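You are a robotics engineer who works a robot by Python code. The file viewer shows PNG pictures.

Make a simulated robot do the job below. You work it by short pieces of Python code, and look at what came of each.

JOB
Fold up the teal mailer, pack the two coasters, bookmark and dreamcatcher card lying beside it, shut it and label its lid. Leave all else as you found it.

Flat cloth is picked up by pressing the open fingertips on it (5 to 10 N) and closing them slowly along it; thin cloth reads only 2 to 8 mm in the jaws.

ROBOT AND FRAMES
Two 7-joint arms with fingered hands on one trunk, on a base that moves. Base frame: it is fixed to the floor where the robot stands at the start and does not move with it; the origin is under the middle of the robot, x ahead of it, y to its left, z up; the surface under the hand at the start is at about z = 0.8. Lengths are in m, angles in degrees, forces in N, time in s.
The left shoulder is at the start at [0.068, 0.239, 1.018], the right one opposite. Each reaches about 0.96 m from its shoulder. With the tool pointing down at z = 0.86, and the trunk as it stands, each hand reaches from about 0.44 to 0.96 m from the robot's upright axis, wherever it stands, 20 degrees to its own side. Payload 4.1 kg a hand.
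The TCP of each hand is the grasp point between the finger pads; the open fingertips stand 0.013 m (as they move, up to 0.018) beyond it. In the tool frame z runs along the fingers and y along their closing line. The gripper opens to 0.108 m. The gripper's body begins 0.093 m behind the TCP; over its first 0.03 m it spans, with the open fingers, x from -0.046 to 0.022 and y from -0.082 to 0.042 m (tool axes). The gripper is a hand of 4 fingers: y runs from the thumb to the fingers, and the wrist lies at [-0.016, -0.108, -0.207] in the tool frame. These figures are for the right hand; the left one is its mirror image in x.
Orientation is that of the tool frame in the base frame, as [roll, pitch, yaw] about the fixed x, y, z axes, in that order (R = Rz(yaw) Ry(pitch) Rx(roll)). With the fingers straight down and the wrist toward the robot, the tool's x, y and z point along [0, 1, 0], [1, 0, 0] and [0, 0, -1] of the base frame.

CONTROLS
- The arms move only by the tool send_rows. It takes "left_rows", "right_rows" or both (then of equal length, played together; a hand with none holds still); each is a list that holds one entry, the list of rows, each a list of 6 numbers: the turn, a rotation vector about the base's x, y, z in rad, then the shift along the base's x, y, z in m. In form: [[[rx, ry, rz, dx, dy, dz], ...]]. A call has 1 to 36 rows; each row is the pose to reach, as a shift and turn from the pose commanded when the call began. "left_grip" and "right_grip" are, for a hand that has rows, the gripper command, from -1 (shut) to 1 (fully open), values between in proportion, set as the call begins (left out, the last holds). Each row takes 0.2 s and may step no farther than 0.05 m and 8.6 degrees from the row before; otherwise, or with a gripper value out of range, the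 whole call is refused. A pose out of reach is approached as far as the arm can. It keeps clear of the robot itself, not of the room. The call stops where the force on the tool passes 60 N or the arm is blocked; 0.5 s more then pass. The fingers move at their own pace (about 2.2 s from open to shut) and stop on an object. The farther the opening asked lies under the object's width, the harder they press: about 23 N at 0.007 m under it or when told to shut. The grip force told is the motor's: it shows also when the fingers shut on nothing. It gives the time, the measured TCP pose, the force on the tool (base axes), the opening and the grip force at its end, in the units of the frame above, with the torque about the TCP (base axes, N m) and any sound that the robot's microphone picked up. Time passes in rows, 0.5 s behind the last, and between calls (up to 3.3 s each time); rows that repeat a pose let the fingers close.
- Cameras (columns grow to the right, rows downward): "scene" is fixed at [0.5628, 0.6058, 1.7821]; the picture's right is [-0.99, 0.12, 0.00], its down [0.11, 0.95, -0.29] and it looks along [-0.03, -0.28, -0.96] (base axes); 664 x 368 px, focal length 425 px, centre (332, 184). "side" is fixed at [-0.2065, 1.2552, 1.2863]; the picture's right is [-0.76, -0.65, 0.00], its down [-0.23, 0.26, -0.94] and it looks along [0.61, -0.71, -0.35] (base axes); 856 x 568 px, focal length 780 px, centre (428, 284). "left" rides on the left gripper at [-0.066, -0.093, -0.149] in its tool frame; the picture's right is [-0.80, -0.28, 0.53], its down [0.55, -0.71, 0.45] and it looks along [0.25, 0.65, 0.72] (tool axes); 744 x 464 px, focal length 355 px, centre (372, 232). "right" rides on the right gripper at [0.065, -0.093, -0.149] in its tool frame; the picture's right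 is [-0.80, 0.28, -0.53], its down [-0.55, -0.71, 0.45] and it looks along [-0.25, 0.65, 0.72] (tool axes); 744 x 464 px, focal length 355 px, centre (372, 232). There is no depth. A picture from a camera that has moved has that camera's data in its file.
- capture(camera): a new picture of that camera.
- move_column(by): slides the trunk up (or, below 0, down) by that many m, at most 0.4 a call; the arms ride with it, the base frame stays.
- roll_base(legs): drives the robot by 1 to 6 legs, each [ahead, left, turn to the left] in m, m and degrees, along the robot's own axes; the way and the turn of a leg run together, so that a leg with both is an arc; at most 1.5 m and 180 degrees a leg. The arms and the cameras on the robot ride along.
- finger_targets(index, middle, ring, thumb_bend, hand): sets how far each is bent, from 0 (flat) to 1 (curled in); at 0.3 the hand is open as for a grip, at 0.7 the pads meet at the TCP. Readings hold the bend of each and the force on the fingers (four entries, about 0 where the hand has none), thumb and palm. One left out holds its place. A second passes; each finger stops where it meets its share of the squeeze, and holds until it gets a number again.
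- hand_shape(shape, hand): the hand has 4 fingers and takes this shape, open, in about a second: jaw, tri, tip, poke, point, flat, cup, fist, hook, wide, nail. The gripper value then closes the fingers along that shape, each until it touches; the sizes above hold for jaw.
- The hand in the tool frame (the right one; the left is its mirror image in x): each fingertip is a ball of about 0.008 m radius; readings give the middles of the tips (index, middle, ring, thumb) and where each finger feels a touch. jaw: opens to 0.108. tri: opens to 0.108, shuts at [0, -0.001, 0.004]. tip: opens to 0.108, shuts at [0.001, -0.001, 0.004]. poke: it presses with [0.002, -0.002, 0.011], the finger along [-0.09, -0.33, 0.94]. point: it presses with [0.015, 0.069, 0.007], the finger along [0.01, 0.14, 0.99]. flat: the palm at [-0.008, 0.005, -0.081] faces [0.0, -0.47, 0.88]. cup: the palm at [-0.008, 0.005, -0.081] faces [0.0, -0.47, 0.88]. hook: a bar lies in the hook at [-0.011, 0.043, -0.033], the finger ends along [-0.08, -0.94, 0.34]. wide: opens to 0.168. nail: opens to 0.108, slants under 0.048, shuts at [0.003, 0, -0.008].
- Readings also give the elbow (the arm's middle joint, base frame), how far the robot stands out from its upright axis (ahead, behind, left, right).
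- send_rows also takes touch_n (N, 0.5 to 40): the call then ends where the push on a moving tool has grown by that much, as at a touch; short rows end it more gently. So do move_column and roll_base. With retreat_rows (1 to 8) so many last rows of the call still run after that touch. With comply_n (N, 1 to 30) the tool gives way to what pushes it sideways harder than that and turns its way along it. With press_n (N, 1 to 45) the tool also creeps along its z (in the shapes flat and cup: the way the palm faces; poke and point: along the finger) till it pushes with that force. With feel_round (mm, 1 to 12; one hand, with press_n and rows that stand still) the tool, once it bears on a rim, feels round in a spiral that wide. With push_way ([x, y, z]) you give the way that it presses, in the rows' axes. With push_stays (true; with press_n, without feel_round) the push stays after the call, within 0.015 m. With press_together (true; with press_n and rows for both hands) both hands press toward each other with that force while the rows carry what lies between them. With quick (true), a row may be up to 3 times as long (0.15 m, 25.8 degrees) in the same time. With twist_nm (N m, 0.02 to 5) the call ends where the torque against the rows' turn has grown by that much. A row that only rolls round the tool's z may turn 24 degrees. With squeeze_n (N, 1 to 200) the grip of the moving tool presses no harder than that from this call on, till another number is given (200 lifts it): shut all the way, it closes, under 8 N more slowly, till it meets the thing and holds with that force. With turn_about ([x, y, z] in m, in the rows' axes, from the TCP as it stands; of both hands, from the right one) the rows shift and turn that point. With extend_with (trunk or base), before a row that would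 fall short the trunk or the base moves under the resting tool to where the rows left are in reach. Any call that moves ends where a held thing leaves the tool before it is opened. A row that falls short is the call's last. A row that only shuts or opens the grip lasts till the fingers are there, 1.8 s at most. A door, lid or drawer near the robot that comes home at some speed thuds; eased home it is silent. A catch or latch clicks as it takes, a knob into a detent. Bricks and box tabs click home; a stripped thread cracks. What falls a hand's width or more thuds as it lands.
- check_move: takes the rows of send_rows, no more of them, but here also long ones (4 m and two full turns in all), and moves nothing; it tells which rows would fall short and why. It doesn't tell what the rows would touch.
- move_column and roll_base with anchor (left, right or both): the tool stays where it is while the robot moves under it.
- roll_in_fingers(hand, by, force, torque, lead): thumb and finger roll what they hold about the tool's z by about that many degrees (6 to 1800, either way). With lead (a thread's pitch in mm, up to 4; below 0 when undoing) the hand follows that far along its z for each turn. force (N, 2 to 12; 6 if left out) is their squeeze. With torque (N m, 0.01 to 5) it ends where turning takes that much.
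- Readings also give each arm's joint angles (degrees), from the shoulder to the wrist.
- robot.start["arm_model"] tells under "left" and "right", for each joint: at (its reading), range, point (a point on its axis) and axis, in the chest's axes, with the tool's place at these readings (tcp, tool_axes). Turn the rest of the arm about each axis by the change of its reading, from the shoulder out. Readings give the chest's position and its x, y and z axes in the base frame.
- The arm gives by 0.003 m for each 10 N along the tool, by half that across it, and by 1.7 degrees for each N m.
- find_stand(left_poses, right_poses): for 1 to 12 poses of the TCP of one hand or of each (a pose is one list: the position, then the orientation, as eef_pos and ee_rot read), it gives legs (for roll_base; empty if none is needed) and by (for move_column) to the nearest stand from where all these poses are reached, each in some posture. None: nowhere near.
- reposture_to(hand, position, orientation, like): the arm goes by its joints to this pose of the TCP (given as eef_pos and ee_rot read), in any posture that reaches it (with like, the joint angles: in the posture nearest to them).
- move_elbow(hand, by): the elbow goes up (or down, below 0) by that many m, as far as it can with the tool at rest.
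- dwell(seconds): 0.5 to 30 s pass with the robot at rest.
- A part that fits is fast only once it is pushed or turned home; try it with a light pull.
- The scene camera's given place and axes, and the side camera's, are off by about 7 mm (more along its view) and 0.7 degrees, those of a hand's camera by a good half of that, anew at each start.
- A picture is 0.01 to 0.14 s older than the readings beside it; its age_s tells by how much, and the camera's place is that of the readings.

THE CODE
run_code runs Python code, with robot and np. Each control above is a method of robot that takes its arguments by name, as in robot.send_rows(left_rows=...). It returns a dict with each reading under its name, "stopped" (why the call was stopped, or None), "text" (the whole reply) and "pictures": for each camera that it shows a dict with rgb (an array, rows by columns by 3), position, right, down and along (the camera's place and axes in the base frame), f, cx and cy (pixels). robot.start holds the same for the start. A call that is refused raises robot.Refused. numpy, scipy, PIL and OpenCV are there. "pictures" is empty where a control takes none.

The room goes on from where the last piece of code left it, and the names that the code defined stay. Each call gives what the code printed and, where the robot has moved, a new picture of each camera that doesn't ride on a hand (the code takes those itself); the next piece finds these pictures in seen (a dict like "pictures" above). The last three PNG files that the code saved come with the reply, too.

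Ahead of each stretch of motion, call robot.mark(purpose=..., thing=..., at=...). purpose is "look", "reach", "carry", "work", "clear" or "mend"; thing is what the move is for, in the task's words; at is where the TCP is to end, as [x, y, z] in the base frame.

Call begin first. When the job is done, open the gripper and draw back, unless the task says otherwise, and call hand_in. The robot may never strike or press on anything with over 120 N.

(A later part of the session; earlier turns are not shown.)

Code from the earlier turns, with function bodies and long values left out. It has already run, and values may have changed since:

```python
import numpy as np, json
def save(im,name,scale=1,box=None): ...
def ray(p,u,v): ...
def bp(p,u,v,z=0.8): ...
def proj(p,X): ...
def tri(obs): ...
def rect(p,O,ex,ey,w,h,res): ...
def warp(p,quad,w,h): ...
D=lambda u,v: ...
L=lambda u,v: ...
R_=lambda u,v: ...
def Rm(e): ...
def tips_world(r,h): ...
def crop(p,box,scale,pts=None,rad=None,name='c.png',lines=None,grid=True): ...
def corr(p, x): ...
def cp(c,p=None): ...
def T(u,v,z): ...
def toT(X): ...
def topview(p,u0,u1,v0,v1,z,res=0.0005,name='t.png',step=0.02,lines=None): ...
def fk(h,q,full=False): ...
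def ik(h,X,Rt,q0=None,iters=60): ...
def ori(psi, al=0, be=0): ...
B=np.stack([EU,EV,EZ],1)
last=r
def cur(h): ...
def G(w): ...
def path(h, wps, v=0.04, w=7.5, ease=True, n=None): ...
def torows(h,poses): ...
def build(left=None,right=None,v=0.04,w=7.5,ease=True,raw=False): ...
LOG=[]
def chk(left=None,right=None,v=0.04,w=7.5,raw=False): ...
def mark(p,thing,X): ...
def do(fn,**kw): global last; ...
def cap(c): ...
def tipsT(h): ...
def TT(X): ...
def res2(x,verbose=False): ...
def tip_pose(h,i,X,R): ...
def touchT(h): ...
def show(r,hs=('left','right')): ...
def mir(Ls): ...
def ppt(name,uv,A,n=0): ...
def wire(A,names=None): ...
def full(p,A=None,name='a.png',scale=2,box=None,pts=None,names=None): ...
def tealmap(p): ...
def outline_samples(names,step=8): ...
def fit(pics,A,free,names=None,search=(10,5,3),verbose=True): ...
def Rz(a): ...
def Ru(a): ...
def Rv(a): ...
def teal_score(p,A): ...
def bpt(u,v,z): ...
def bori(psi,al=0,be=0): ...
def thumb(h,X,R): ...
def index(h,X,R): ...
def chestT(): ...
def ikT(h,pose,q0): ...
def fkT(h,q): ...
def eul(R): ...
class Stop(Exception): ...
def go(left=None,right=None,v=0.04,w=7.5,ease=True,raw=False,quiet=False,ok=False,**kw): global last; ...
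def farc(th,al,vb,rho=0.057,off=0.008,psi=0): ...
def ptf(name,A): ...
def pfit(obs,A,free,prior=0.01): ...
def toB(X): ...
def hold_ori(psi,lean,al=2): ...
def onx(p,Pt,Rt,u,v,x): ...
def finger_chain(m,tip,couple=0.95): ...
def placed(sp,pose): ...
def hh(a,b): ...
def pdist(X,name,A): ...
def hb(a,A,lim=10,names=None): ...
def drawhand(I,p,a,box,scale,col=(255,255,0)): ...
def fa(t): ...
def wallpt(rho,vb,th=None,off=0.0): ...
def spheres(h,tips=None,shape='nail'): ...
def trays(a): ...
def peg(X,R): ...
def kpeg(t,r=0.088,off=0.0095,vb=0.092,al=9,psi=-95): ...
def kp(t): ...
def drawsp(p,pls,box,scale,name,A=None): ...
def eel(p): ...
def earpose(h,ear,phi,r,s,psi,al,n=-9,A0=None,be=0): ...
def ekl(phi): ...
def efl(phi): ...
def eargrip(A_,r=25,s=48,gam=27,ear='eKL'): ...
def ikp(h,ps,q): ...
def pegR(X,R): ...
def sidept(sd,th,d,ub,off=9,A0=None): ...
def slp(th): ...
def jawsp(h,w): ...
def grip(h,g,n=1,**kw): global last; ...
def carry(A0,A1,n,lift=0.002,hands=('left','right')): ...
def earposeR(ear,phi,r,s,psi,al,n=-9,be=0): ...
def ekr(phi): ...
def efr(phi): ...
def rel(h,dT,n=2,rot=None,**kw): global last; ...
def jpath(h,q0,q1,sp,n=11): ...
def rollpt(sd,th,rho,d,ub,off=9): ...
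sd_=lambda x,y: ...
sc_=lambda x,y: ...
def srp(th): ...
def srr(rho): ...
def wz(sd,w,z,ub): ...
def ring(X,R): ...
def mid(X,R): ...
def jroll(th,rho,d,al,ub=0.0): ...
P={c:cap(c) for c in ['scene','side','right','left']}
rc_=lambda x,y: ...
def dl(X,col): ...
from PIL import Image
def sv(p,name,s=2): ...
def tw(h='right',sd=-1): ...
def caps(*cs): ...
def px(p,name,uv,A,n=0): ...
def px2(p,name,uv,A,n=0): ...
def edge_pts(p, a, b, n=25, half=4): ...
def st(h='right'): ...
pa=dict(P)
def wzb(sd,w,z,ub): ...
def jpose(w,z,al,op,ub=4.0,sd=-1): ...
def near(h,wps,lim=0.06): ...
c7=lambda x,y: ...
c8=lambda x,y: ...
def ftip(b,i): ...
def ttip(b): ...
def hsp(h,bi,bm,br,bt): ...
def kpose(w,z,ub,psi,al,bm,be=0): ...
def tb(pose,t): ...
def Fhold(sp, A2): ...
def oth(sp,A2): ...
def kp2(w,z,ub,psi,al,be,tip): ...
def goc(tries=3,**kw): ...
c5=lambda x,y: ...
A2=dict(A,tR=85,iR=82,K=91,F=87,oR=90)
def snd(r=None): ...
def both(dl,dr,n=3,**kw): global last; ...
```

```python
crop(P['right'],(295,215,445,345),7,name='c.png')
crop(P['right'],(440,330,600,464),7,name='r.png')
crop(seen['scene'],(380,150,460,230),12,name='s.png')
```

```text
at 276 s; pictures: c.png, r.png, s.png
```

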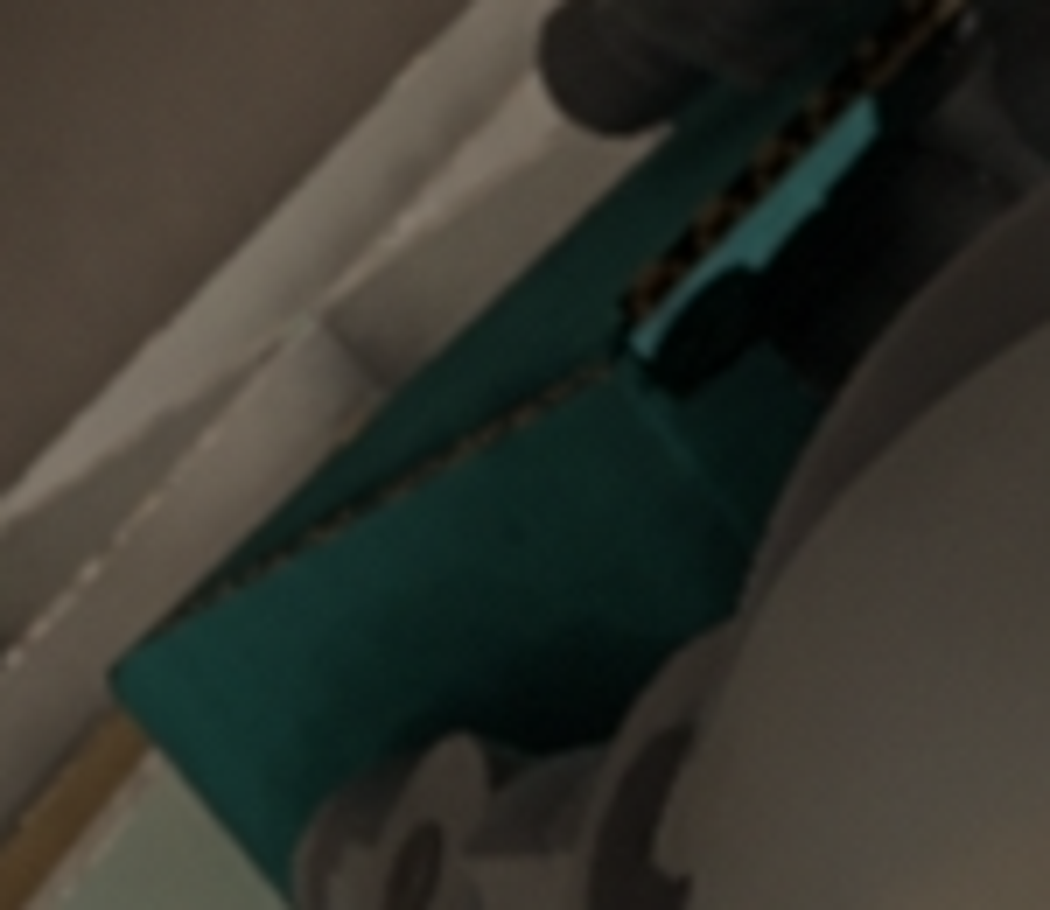

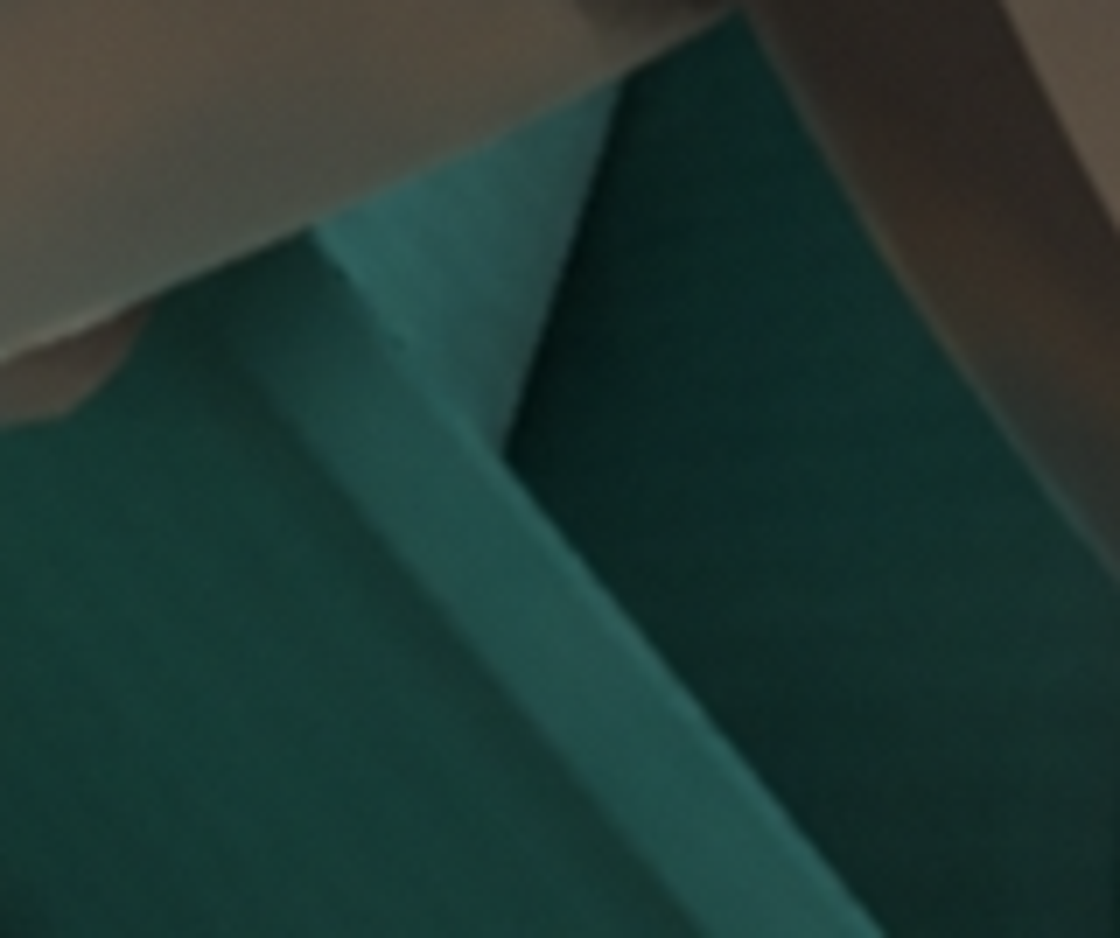

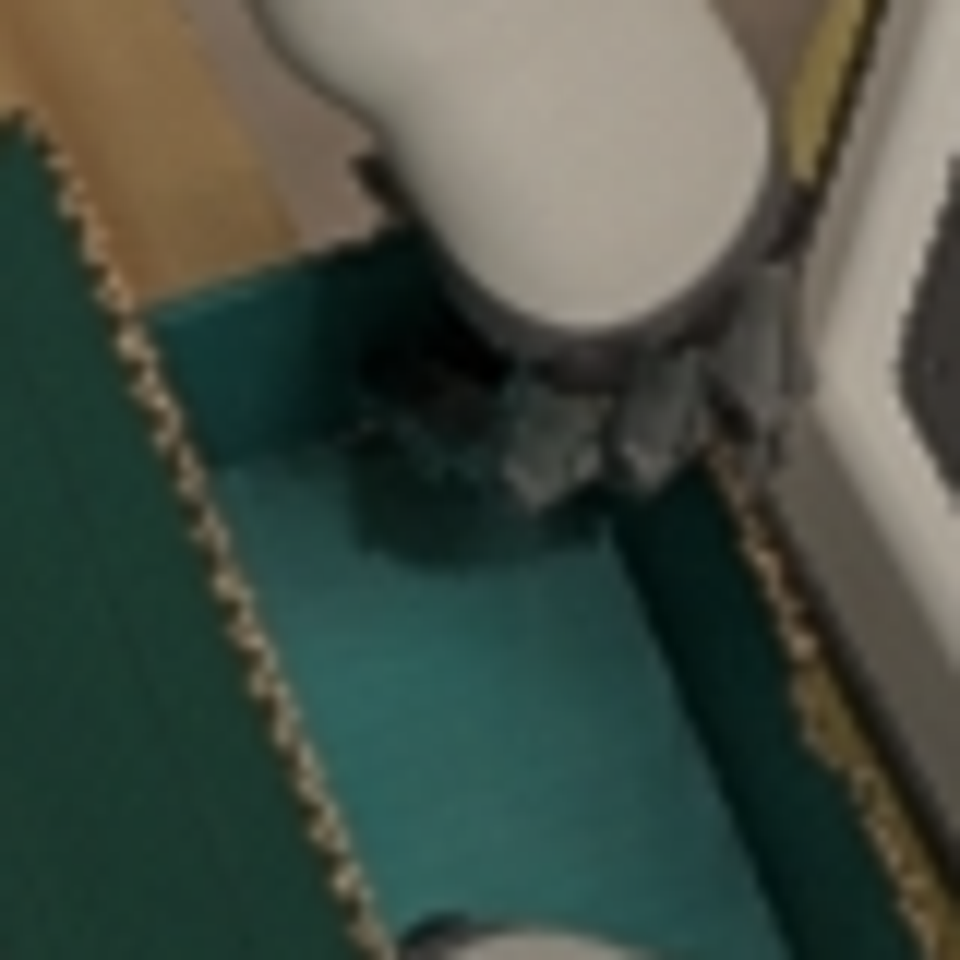

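```python
both([0,0,-0.0035],[0,0.002,0],2)
do('finger_targets',middle=0.8,ring=0.77,thumb_bend=0.74,hand='right')
st();print(last['right_bend'],last['right_fingertips'],snd())
caps('left','right')
full(P['left'],dict(A2,K=90),'l.png',5,box=(260,0,480,130))
crop(P['right'],(295,215,600,464),4,name='c.png')
```

```text
t 276.5 stopped: None
  left T [-69.8 104.5 822.4] rot [-179.5, -26.2, 44.6] F [-1.5 -0.7 -0.1] w 0.0 ff [15.1, 3.9, 4.4, 0.1, 21.2, 0.0] q [48.1, 45.0, -77.7, 104.7, 18.1, -45.2, 22.2]
     touch T [[-75.3, 103.9, 814.4], [-64.1, 112.8, 826.2], [-50.0, 119.4, 834.3], [-71.8, 111.4, 819.4]]
  right T [-180.9  -63.1  833.7] rot [178.9, 3.2, -149.0] F [0.7 1.5 2.3] w 0.0637 ff [0.0, 5.2, 0.9, 0.0, 3.9, 0.0] q [54.6, 46.3, -71.5, 108.0, 88.5, -49.7, -43.5]
     touch T [None, [-175.6, -54.3, 828.0], [-157.6, -59.5, 836.4], [-176.2, -73.2, 831.5]]
t 278.0 stopped: None
  left T [-69.6 104.7 822.5] rot [-179.6, -26.3, 44.6] F [ 0.1 -1.5 -0.8] w 0.0 ff [13.8, 3.8, 4.2, 0.0, 20.7, 0.0] q [48.2, 45.0, -77.7, 104.7, 18.1, -45.2, 22.1]
     touch T [[-75.4, 104.0, 815.8], [-63.5, 112.5, 826.3], [-50.6, 119.8, 834.4], [-71.3, 111.2, 820.1]]
  right T [-181.1  -64.5  834.7] rot [179.3, 3.2, -148.8] F [ 1.4 -0.1  3.8] w 0.061 ff [0.2, 8.0, 4.4, 0.1, 12.6, 0.1] q [54.7, 46.3, -71.6, 108.0, 88.5, -50.0, -43.3]
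     touch T [None, [-176.5, -58.7, 828.2], [-154.3, -62.8, 839.2], [-176.4, -74.0, 829.6]]
ff [0.2, 8.0, 4.4, 0.1, 12.6, 0.1] F [1.4, 0.3, 3.8] w 0.061 [[np.float64(-82.8), np.float64(-51.9), np.float64(30.2)], [np.float64(-48.1), np.float64(-94.0), np.float64(31.6)], [np.float64(-28.1), np.float64(-95.1), np.float64(38.6)], [np.float64(-49.2), np.float64(-120.5), np.float64(28.4)]]
[0.32, 0.7, 0.73, 0.68] [[0.008, 0.0605, 0.0038], [-0.01, 0.0091, 0.0028], [-0.0288, 0.0012, -0.0033], [0.0003, -0.0155, 0.0051]] {}
at 278 s; pictures: scene, side, l.png, c.png
```

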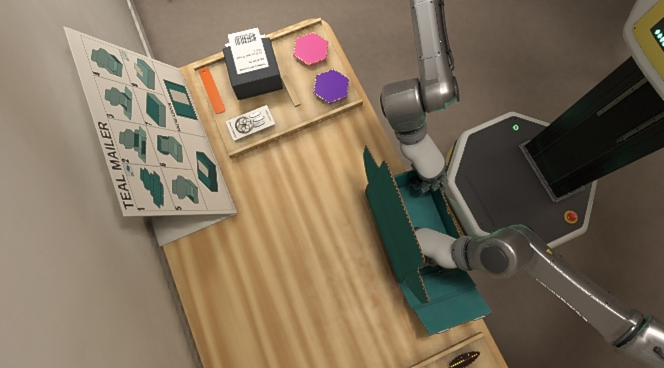

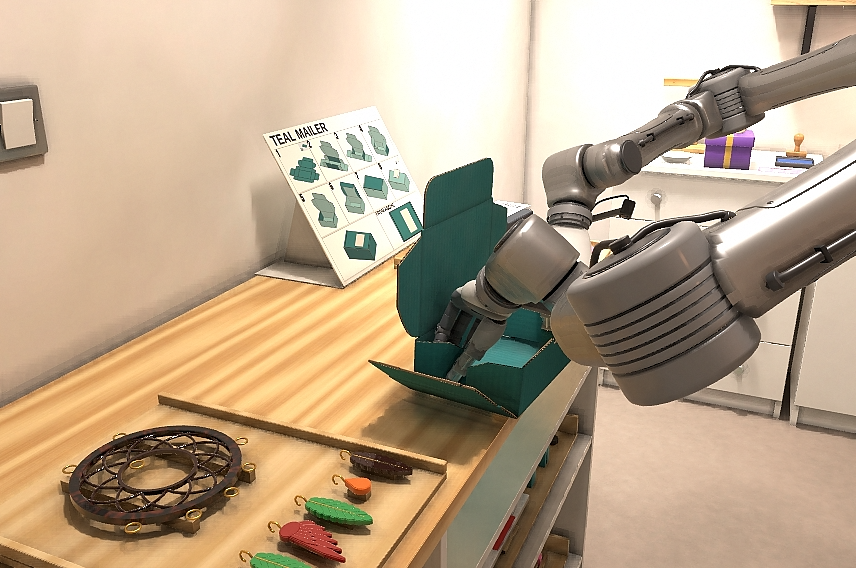

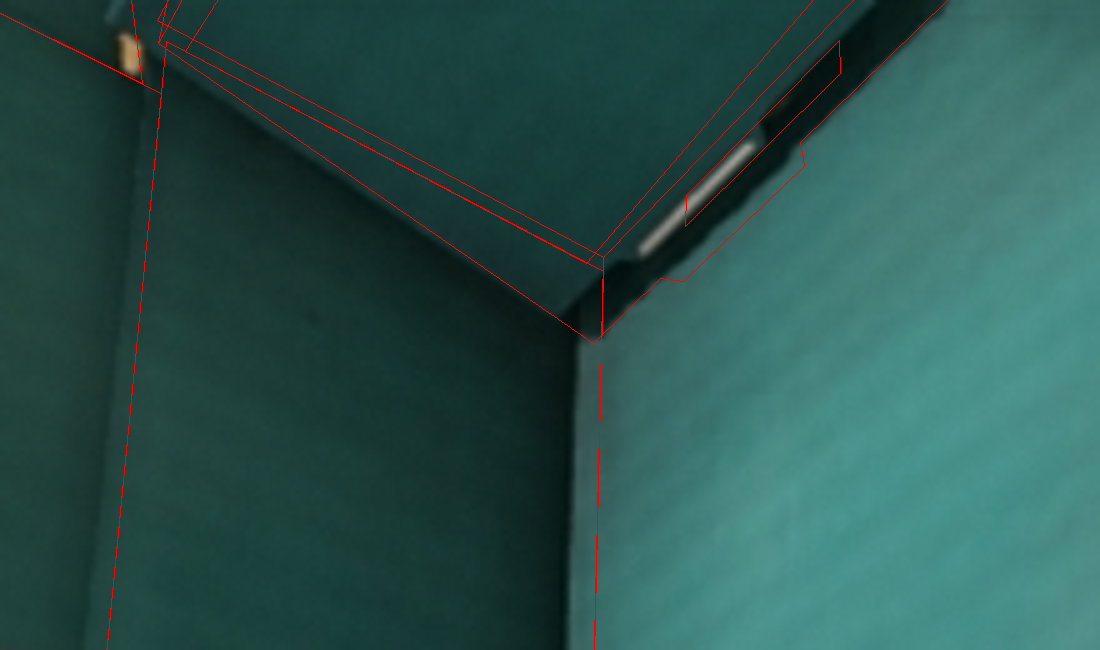

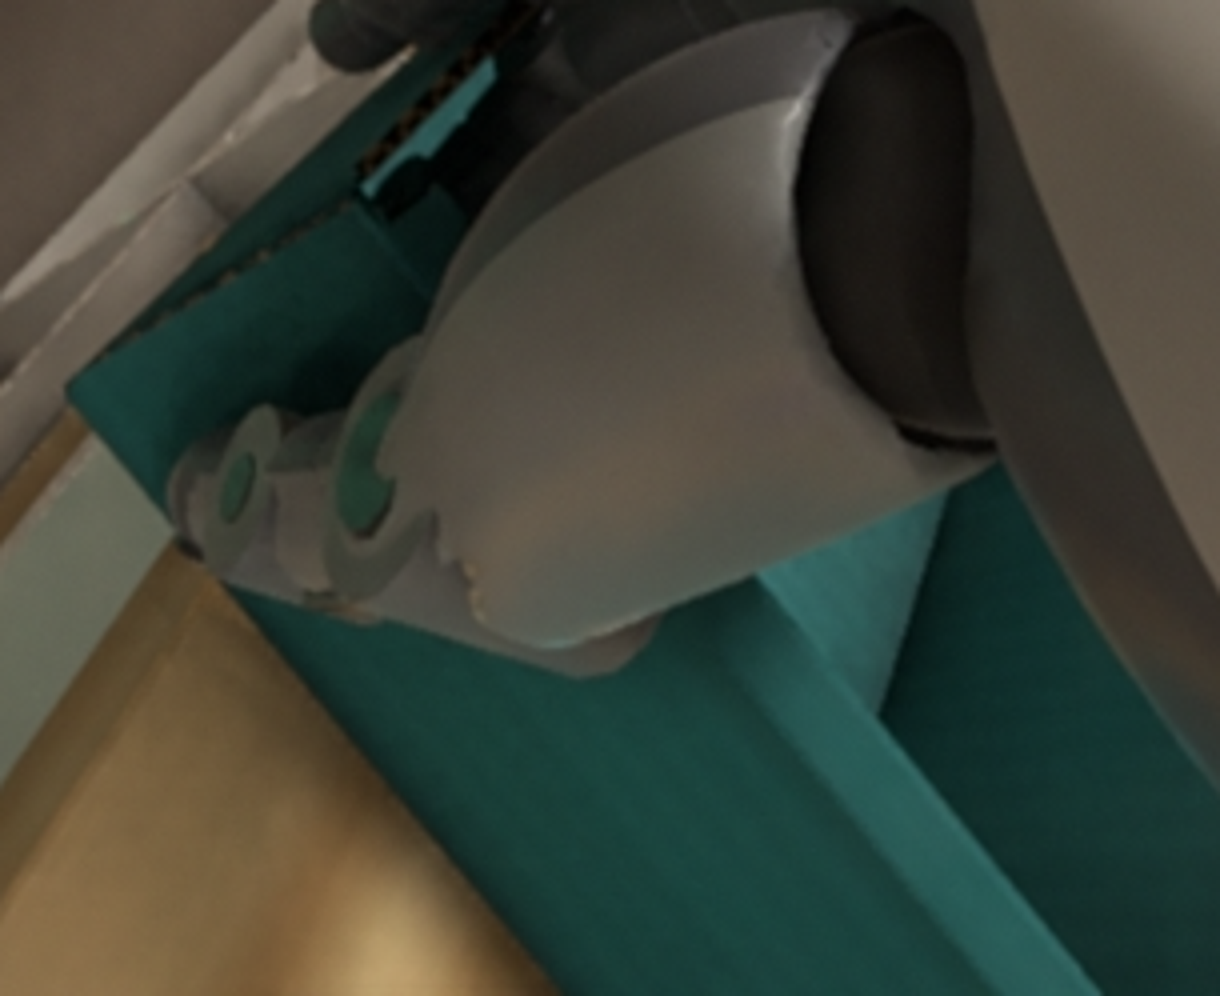

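```python
do('finger_targets',middle=0.85,ring=0.85,thumb_bend=0.8,hand='right')
st();print(last['right_bend'],last['right_fingertips'],snd())
print([l for l in last['text'].split('\n') if not l.startswith(('left_','right_'))])
caps('left','right')
full(P['left'],dict(A2,K=90),'l.png',5,box=(260,0,480,130))
crop(P['right'],(295,215,600,464),4,name='c.png')
```

```text
t 279.3 stopped: None
  left T [-69.3 104.9 822.3] rot [-179.5, -26.3, 44.6] F [ 1.2  1.  -0.1] w 0.0 ff [13.3, 3.8, 4.5, 0.1, 20.6, 0.0] q [48.2, 45.0, -77.8, 104.6, 18.2, -45.2, 22.1]
     touch T [[-75.8, 104.7, 815.9], [-62.5, 112.3, 825.7], [-50.2, 120.7, 835.1], [-70.3, 110.9, 819.7]]
  right T [-182.5  -64.4  834.7] rot [179.3, 3.1, -148.4] F [-0.1 -0.9  2.5] w 0.0592 ff [0.1, 7.1, 8.7, 0.0, 17.6, 0.1] q [54.8, 46.3, -71.6, 107.9, 88.8, -50.2, -43.9]
     touch T [None, [-175.2, -57.3, 830.5], [-152.8, -62.0, 840.7], [-178.0, -73.2, 830.6]]
ff [0.1, 7.1, 8.7, 0.0, 17.6, 0.1] F [0.2, -0.9, 2.5] w 0.0592 [[np.float64(-84.6), np.float64(-52.1), np.float64(30.2)], [np.float64(-47.2), np.float64(-93.2), np.float64(34.2)], [np.float64(-26.1), np.float64(-95.9), np.float64(40.0)], [np.float64(-50.7), np.float64(-119.1), np.float64(29.6)]]
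[0.32, 0.71, 0.73, 0.68] [[0.008, 0.0605, 0.0038], [-0.0127, 0.009, 0.0003], [-0.0318, -0.0009, -0.0046], [-0.0001, -0.0141, 0.0039]] {}
['time: 279.3', 'trunk travel left (down, up): [-0.76, 0.18]', 'robot x, y, heading: [-0.2237, 0.2426, 16.9]', 'stands out: [0.688, 0.289, 0.519, 0.512]', 'chest position: [-0.2169, 0.2446, 1.2522]', 'chest axes: [[0.9574, 0.2888, -0.0042], [-0.2888, 0.9574, 0.0], [0.004, 0.0012, 1.0]]']
at 279 s; pictures: scene, side, l.png, c.png
```

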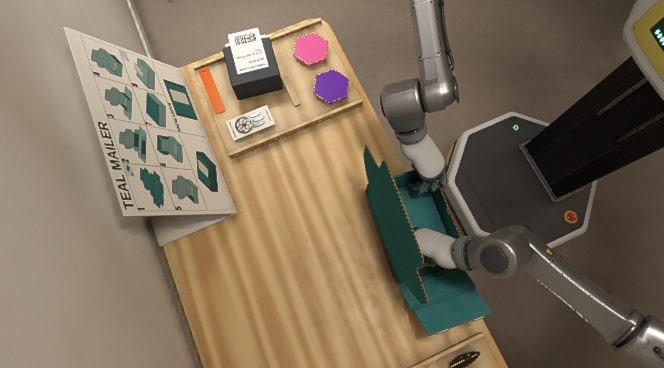

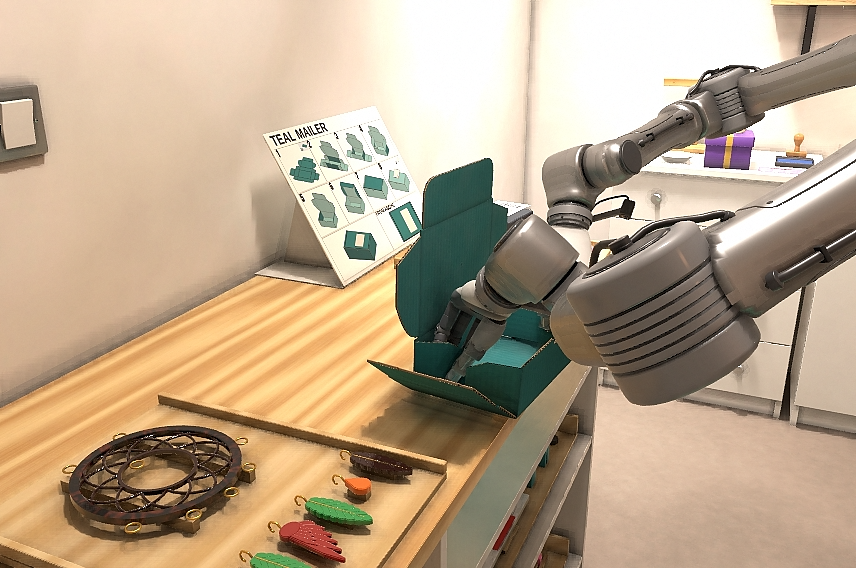

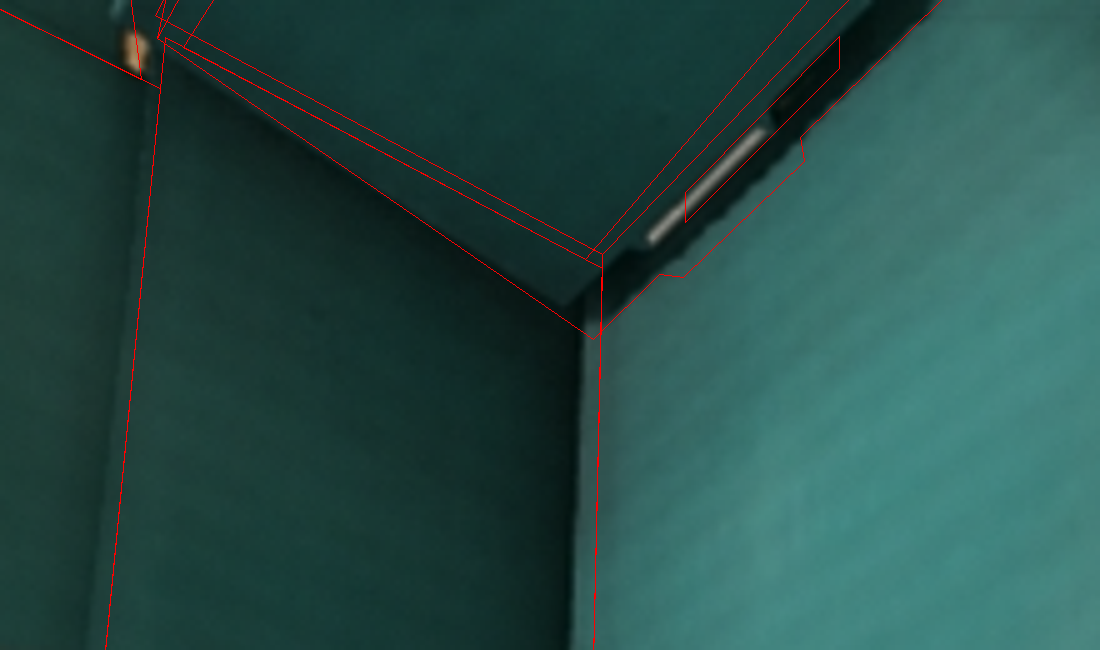

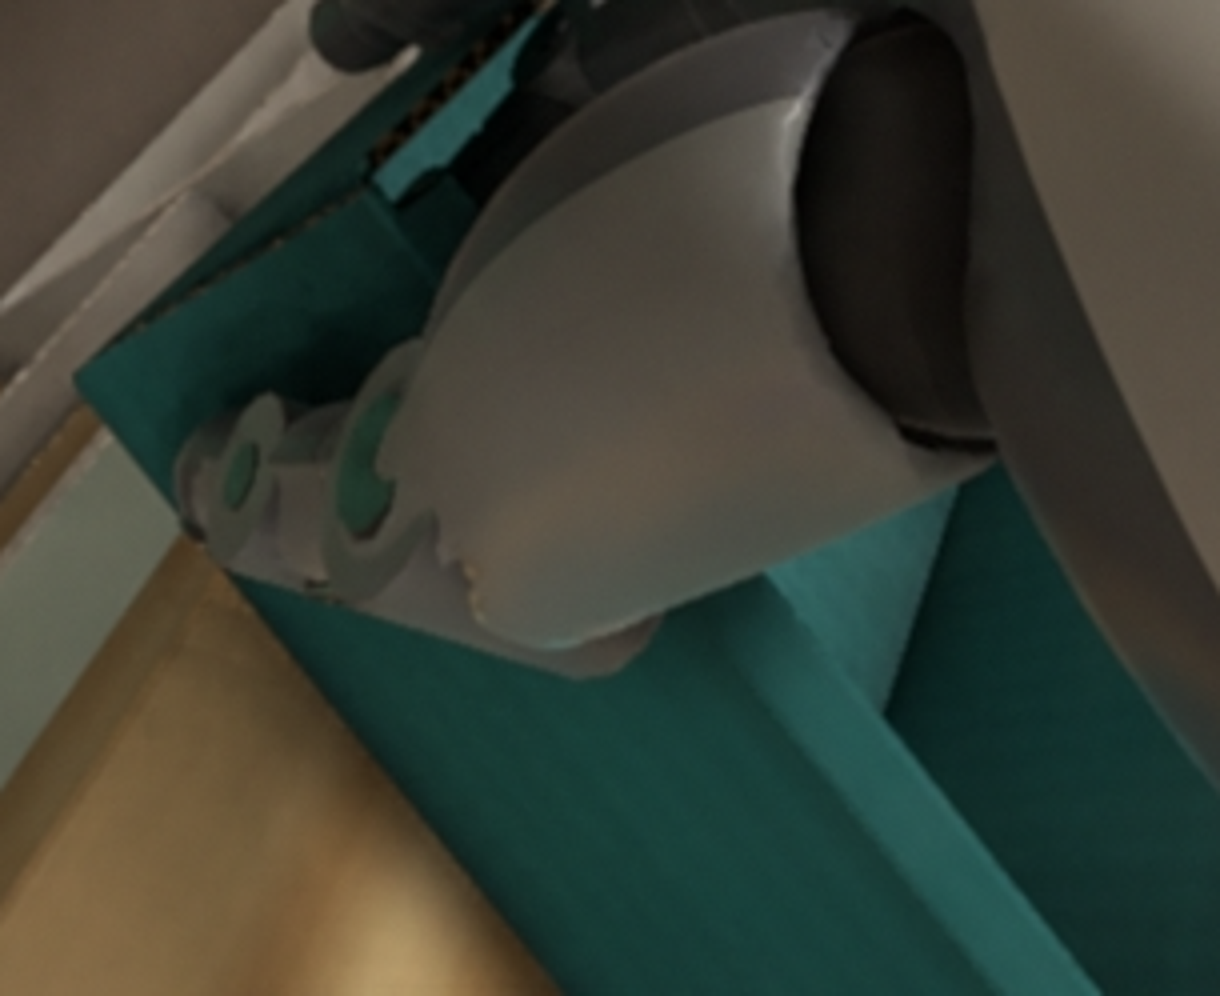

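```python
def avg(c,n=6):
    ps=[cap(c) for _ in range(n)]
    p=dict(ps[-1]);p['rgb']=np.mean([x['rgb'].astype(float) for x in ps],0);return p
def enh(p,box,scale,gain,name,gam=1.0):
    x0,y0,x1,y1=box
    im=np.clip(((p['rgb'][y0:y1,x0:x1].astype(float)*gain/255)**gam)*255,0,255).astype(np.uint8)
    Image.fromarray(im).resize(((x1-x0)*scale,(y1-y0)*scale),Image.BICUBIC).save(name)
pl=avg('left')
enh(pl,(350,0,450,80),12,3.5,'l.png',0.8)
enh(pl,(265,0,325,45),16,3.0,'c.png',0.8)
pr=avg('right')
enh(pr,(365,235,435,295),14,4,'r.png',0.8)
```

```text
at 279 s; pictures: l.png, c.png, r.png
```

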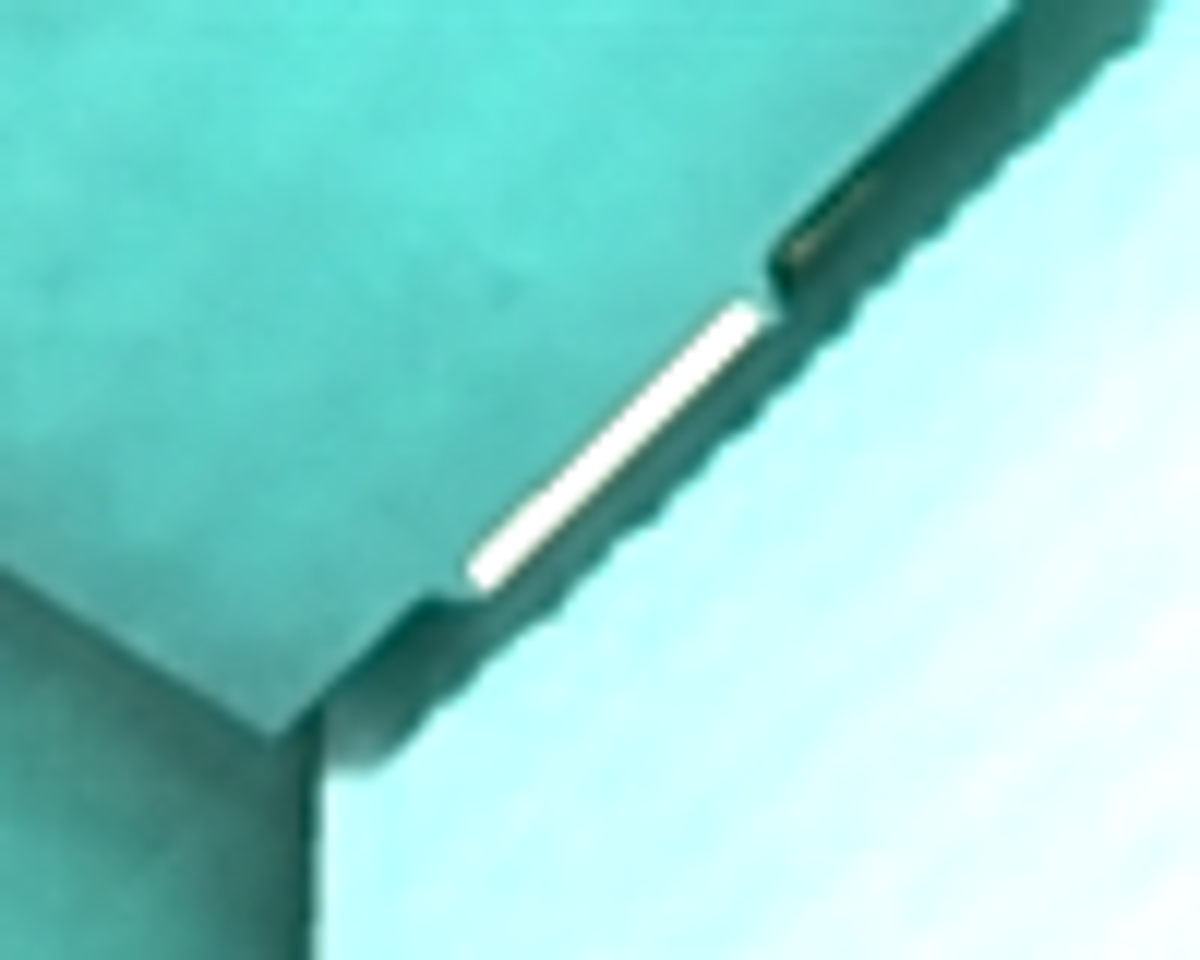

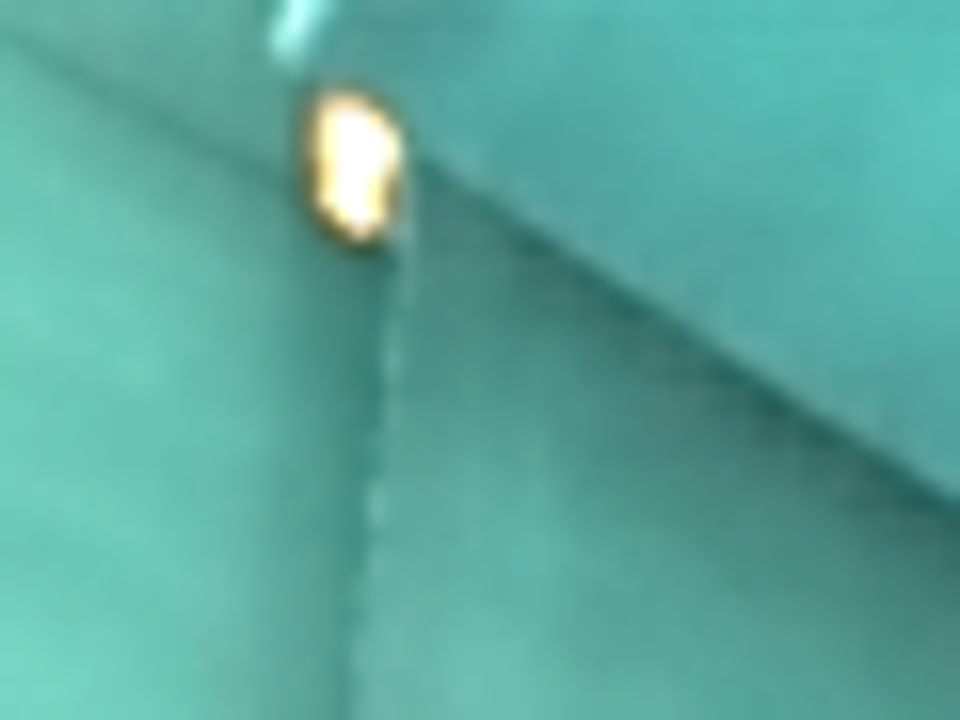

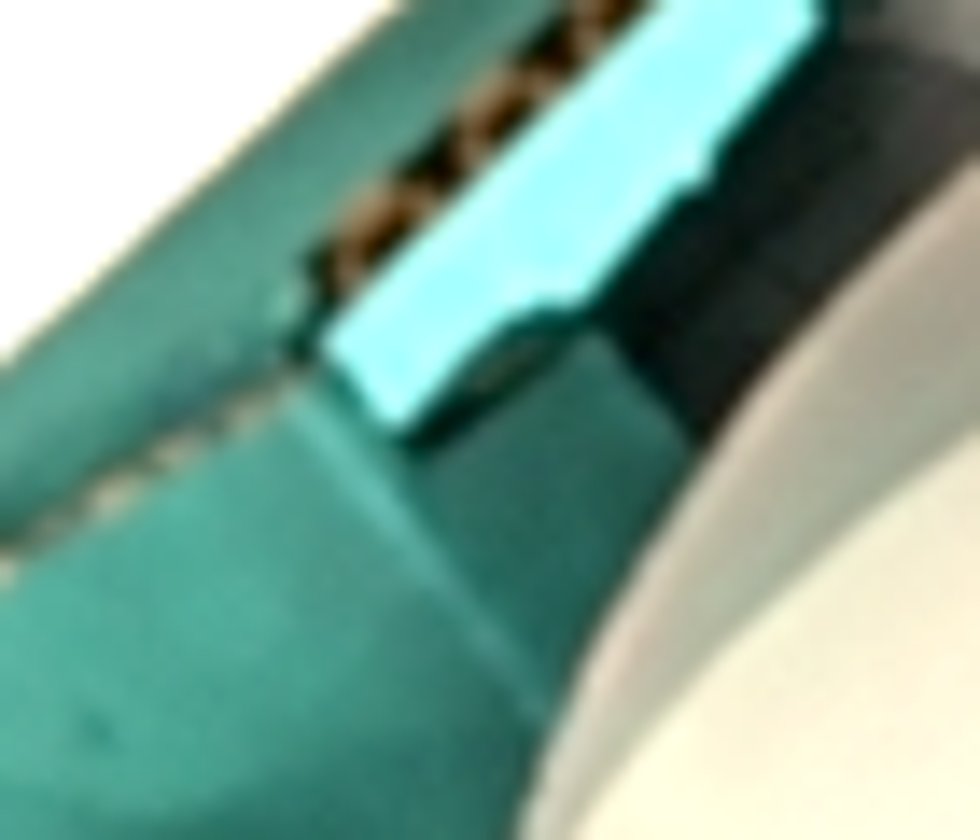

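```python
pl8=dict(pl,rgb=np.clip(pl['rgb']*1.8,0,255).astype(np.uint8))
crop(pl8,(230,330,450,420),5,name='c.png')
# earlier picture with the right slot in view
enh(pa['left'],(350,0,450,80),12,3.5,'l.png',0.8)
enh(pa['left'],(265,0,325,45),16,3.0,'r.png',0.8)
```

```text
at 279 s; pictures: c.png, l.png, r.png
```

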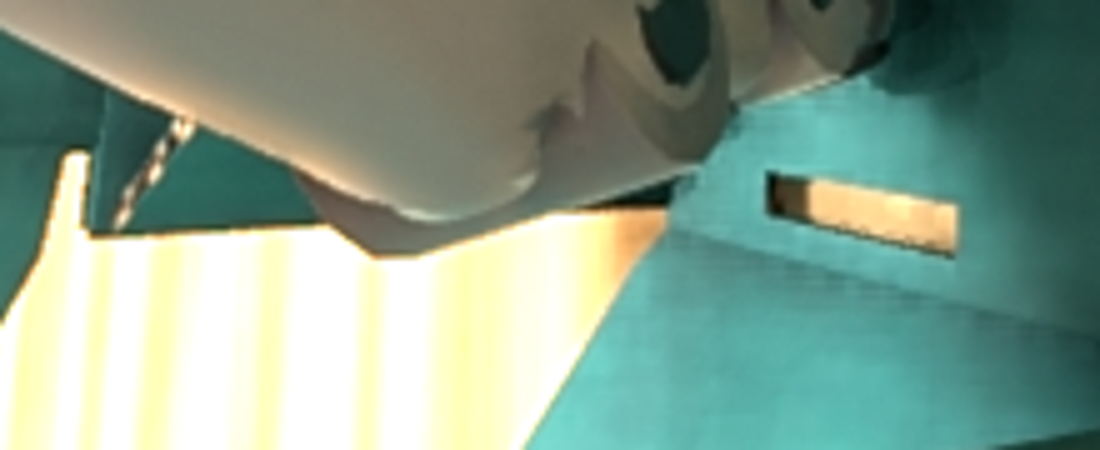

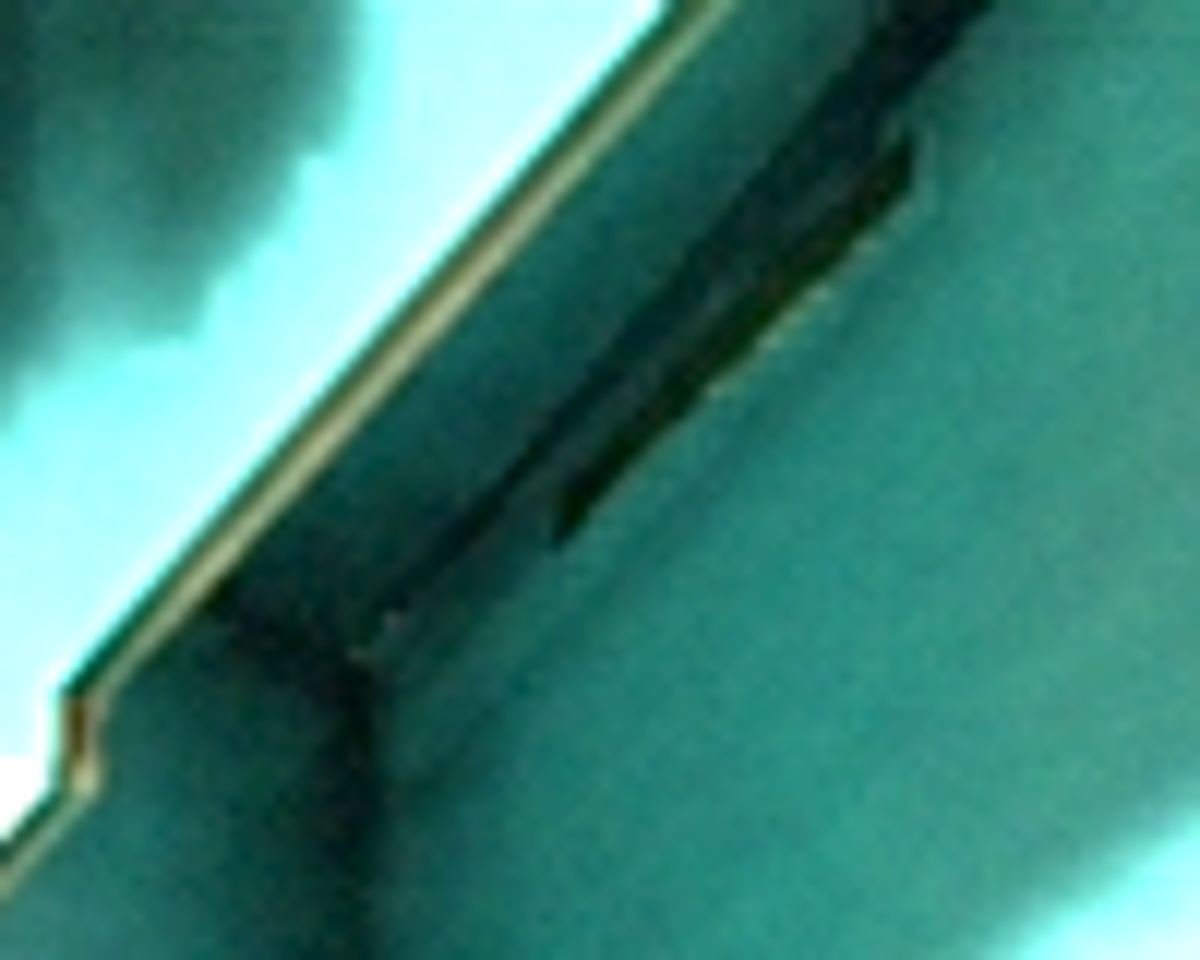

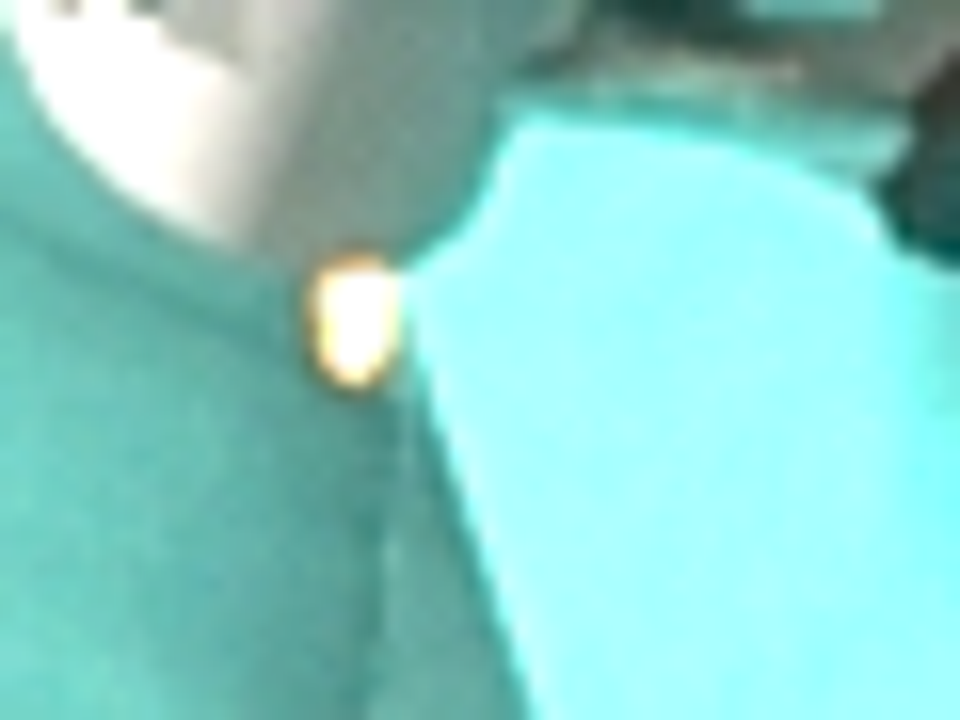

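```python
def ray(p,xy):
    d=np.array(p['along'])+np.array(p['right'])*(xy[0]-p['cx'])/p['f']+np.array(p['down'])*(xy[1]-p['cy'])/p['f']
    o=toB(toT(np.array(p['position'])));e=toB(toT(np.array(p['position'])+0.1*d))-o
    return np.array([o[0]*1000,o[1]*1000+113,o[2]*1000-801]),e/np.linalg.norm(e)
c14=lambda x,y:(365+x/14,235+y/14)
pts={'walltop outer':c14(283,400),'walltop outer2':c14(535,720),'strip root':c14(415,455),'ridge':c14(595,325),'ridge2':c14(695,445),'ear top in':c14(325,350),'ear top in2':c14(400,430),'F top corner':c14(308,272),'F top in':c14(345,312),'bottom':(295+75/4,215+378/4),'bottom2':(295+560/4,215+995/4),'ridge back':(295+885/4,215+710/4),'ridge back2':(295+1100/4,215+995/4),'top back':(295+1005/4,215+995/4)}
for k,xy in pts.items():
    o,d=ray(pr,xy)
    print(k,np.round(o,1),'phi',round(np.degrees(np.arctan2(d[1],-d[2])),2),' w at z=70:',round(o[1]+d[1]/d[2]*(70-o[2]),1),'u',round(o[0]+d[0]/d[2]*(70-o[2]),1),'w at z=-1',round(o[1]+d[1]/d[2]*(-1-o[2]),1))
```

```text
walltop outer [ -93.1 -104.5  175.1] phi 44.08  w at z=70: -2.7 u -73.1 w at z=-1 66.1
walltop outer2 [ -93.1 -104.5  175.1] phi 44.08  w at z=70: -2.7 u -61.0 w at z=-1 66.1
strip root [ -93.1 -104.5  175.1] phi 44.89  w at z=70: 0.2 u -69.1 w at z=-1 71.0
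ridge [ -93.1 -104.5  175.1] phi 47.46  w at z=70: 10.1 u -67.6 w at z=-1 87.5
ridge2 [ -93.1 -104.5  175.1] phi 47.52  w at z=70: 10.3 u -62.7 w at z=-1 87.9
ear top in [ -93.1 -104.5  175.1] phi 44.82  w at z=70: -0.0 u -73.3 w at z=-1 70.6
ear top in2 [ -93.1 -104.5  175.1] phi 44.93  w at z=70: 0.4 u -69.9 w at z=-1 71.2
F top corner [ -93.1 -104.5  175.1] phi 45.23  w at z=70: 1.5 u -75.3 w at z=-1 73.0
F top in [ -93.1 -104.5  175.1] phi 45.28  w at z=70: 1.7 u -73.6 w at z=-1 73.4
bottom [ -93.1 -104.5  175.1] phi 30.72  w at z=70: -42.0 u -79.6 w at z=-1 0.2
bottom2 [ -93.1 -104.5  175.1] phi 30.39  w at z=70: -42.9 u -12.6 w at z=-1 -1.2
ridge back [ -93.1 -104.5  175.1] phi 47.93  w at z=70: 12.0 u 11.5 w at z=-1 90.6
ridge back2 [ -93.1 -104.5  175.1] phi 47.66  w at z=70: 10.9 u 52.8 w at z=-1 88.8
top back [ -93.1 -104.5  175.1] phi 44.53  w at z=70: -1.1 u 38.3 w at z=-1 68.8
at 279 s; pictures: none, as the robot has not moved
```

```python
do('finger_targets',index=0.26,middle=0.63,ring=0.66,thumb_bend=0.63,hand='right')
st();print(last['right_bend'],last['right_fingertips'])
caps('left')
full(P['left'],dict(A2,K=90),'l.png',5,box=(260,0,480,130))
```

```text
t 281.2 stopped: None
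  left T [-67.1 105.6 822.3] rot [-179.5, -26.0, 44.6] F [1.3 0.  0.9] w 0.0 ff [15.0, 3.4, 3.8, 0.0, 22.3, 0.1] q [48.3, 45.0, -77.8, 104.6, 18.5, -45.1, 22.1]
     touch T [[-73.9, 105.3, 814.9], [-60.2, 113.0, 825.6], [-48.4, 120.9, 834.0], [-68.7, 111.6, 819.3]]
  right T [-182.9  -64.3  835. ] rot [179.1, 3.2, -149.1] F [ 0.3 -0.2  0. ] w 0.0704 ff [0.5, 1.3, 0.0, 0.1, 1.6, 0.1] q [54.5, 46.5, -71.5, 108.3, 88.3, -49.7, -43.2]
     touch T [[-199.5, -20.3, 871.4], [-179.2, -48.7, 829.5], None, [-177.3, -72.8, 831.6]]
ff [0.5, 1.3, 0.0, 0.1, 1.6, 0.1] F [0.3, -0.1, 0.0] w 0.0704 [[np.float64(-87.7), np.float64(-44.9), np.float64(34.0)], [np.float64(-50.6), np.float64(-85.4), np.float64(34.6)], [np.float64(-30.4), np.float64(-81.3), np.float64(36.2)], [np.float64(-50.1), np.float64(-122.7), np.float64(30.2)]]
[0.26, 0.65, 0.65, 0.64] [[0.0086, 0.0682, 0.0006], [-0.0125, 0.0175, 0.0004], [-0.0329, 0.0145, -0.0001], [0.0, -0.0178, 0.0035]]
at 281 s; pictures: scene, side, l.png
```

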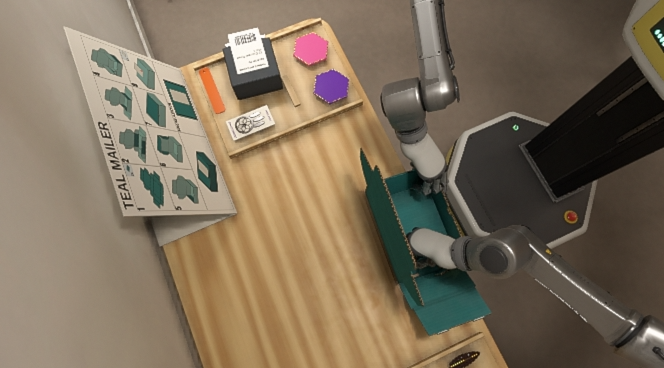

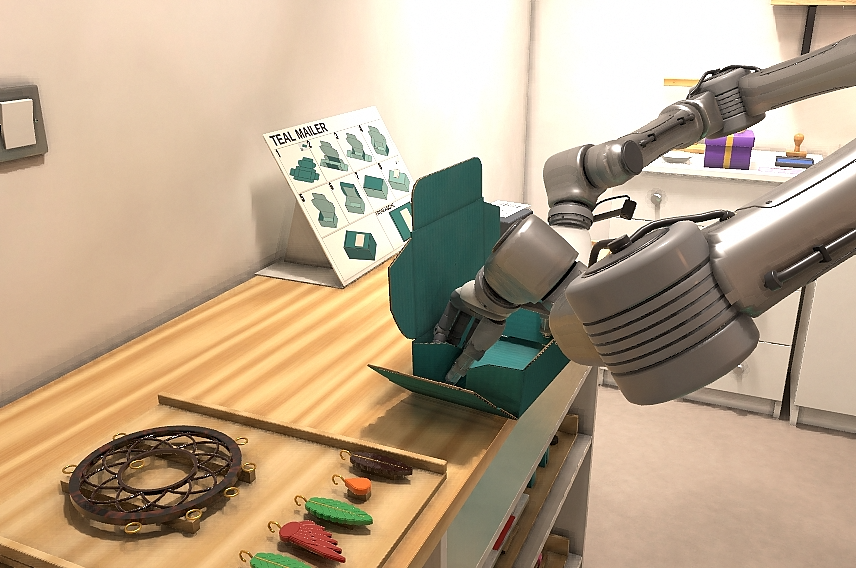

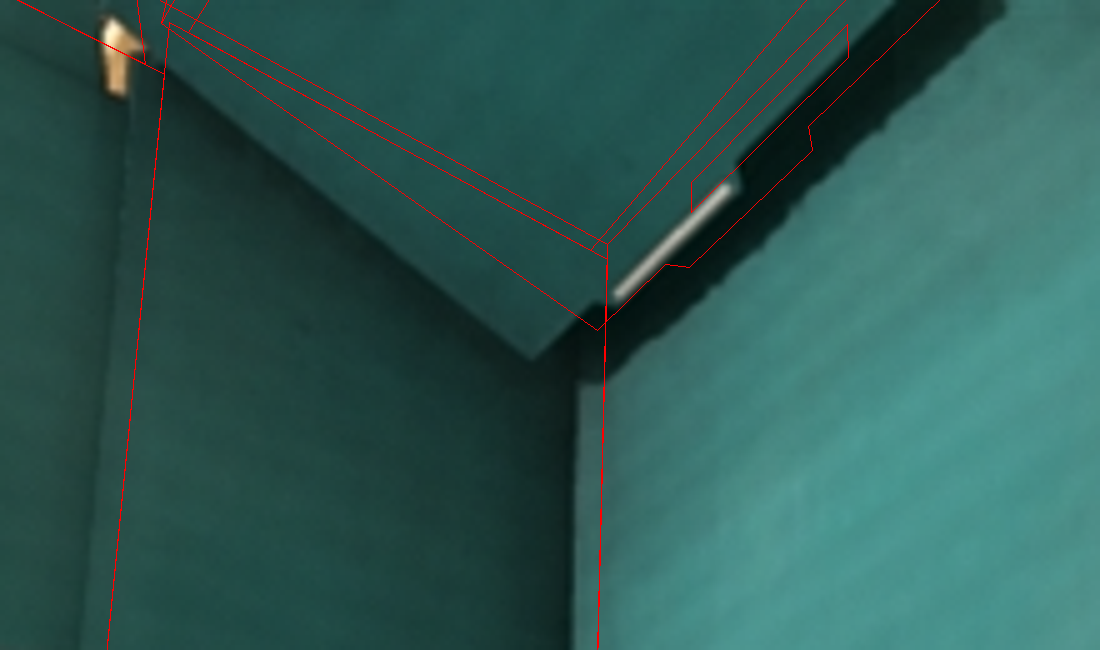

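```python
X,R=cur('right')
tt_=np.array(last['right_fingertips'][3])
ps=kp2(-9.5,14,-51,107,1,0,tt_)
print('mid',tb(ps,np.array([-0.011,0.0175,0.002])),'idx',tb(ps,np.array([.0086,.068,0.001])))
sp=placed(hsp('right',0.26,0.63,0.65,0.63),ps)
print(Fhold(sp,dict(A2,F=88)),oth(sp,dict(A2,F=88,tR=60,iR=100)))
```

```text
mid [-50.8  27.4  16.1] idx [-84.3  70.   18. ]
95.5 {'base': (6, 'm3'), 'eFR': (4, 't3'), 'oR': (1, 't3'), 'iR': (-7, 'm3')}
at 281 s; pictures: none, as the robot has not moved
```

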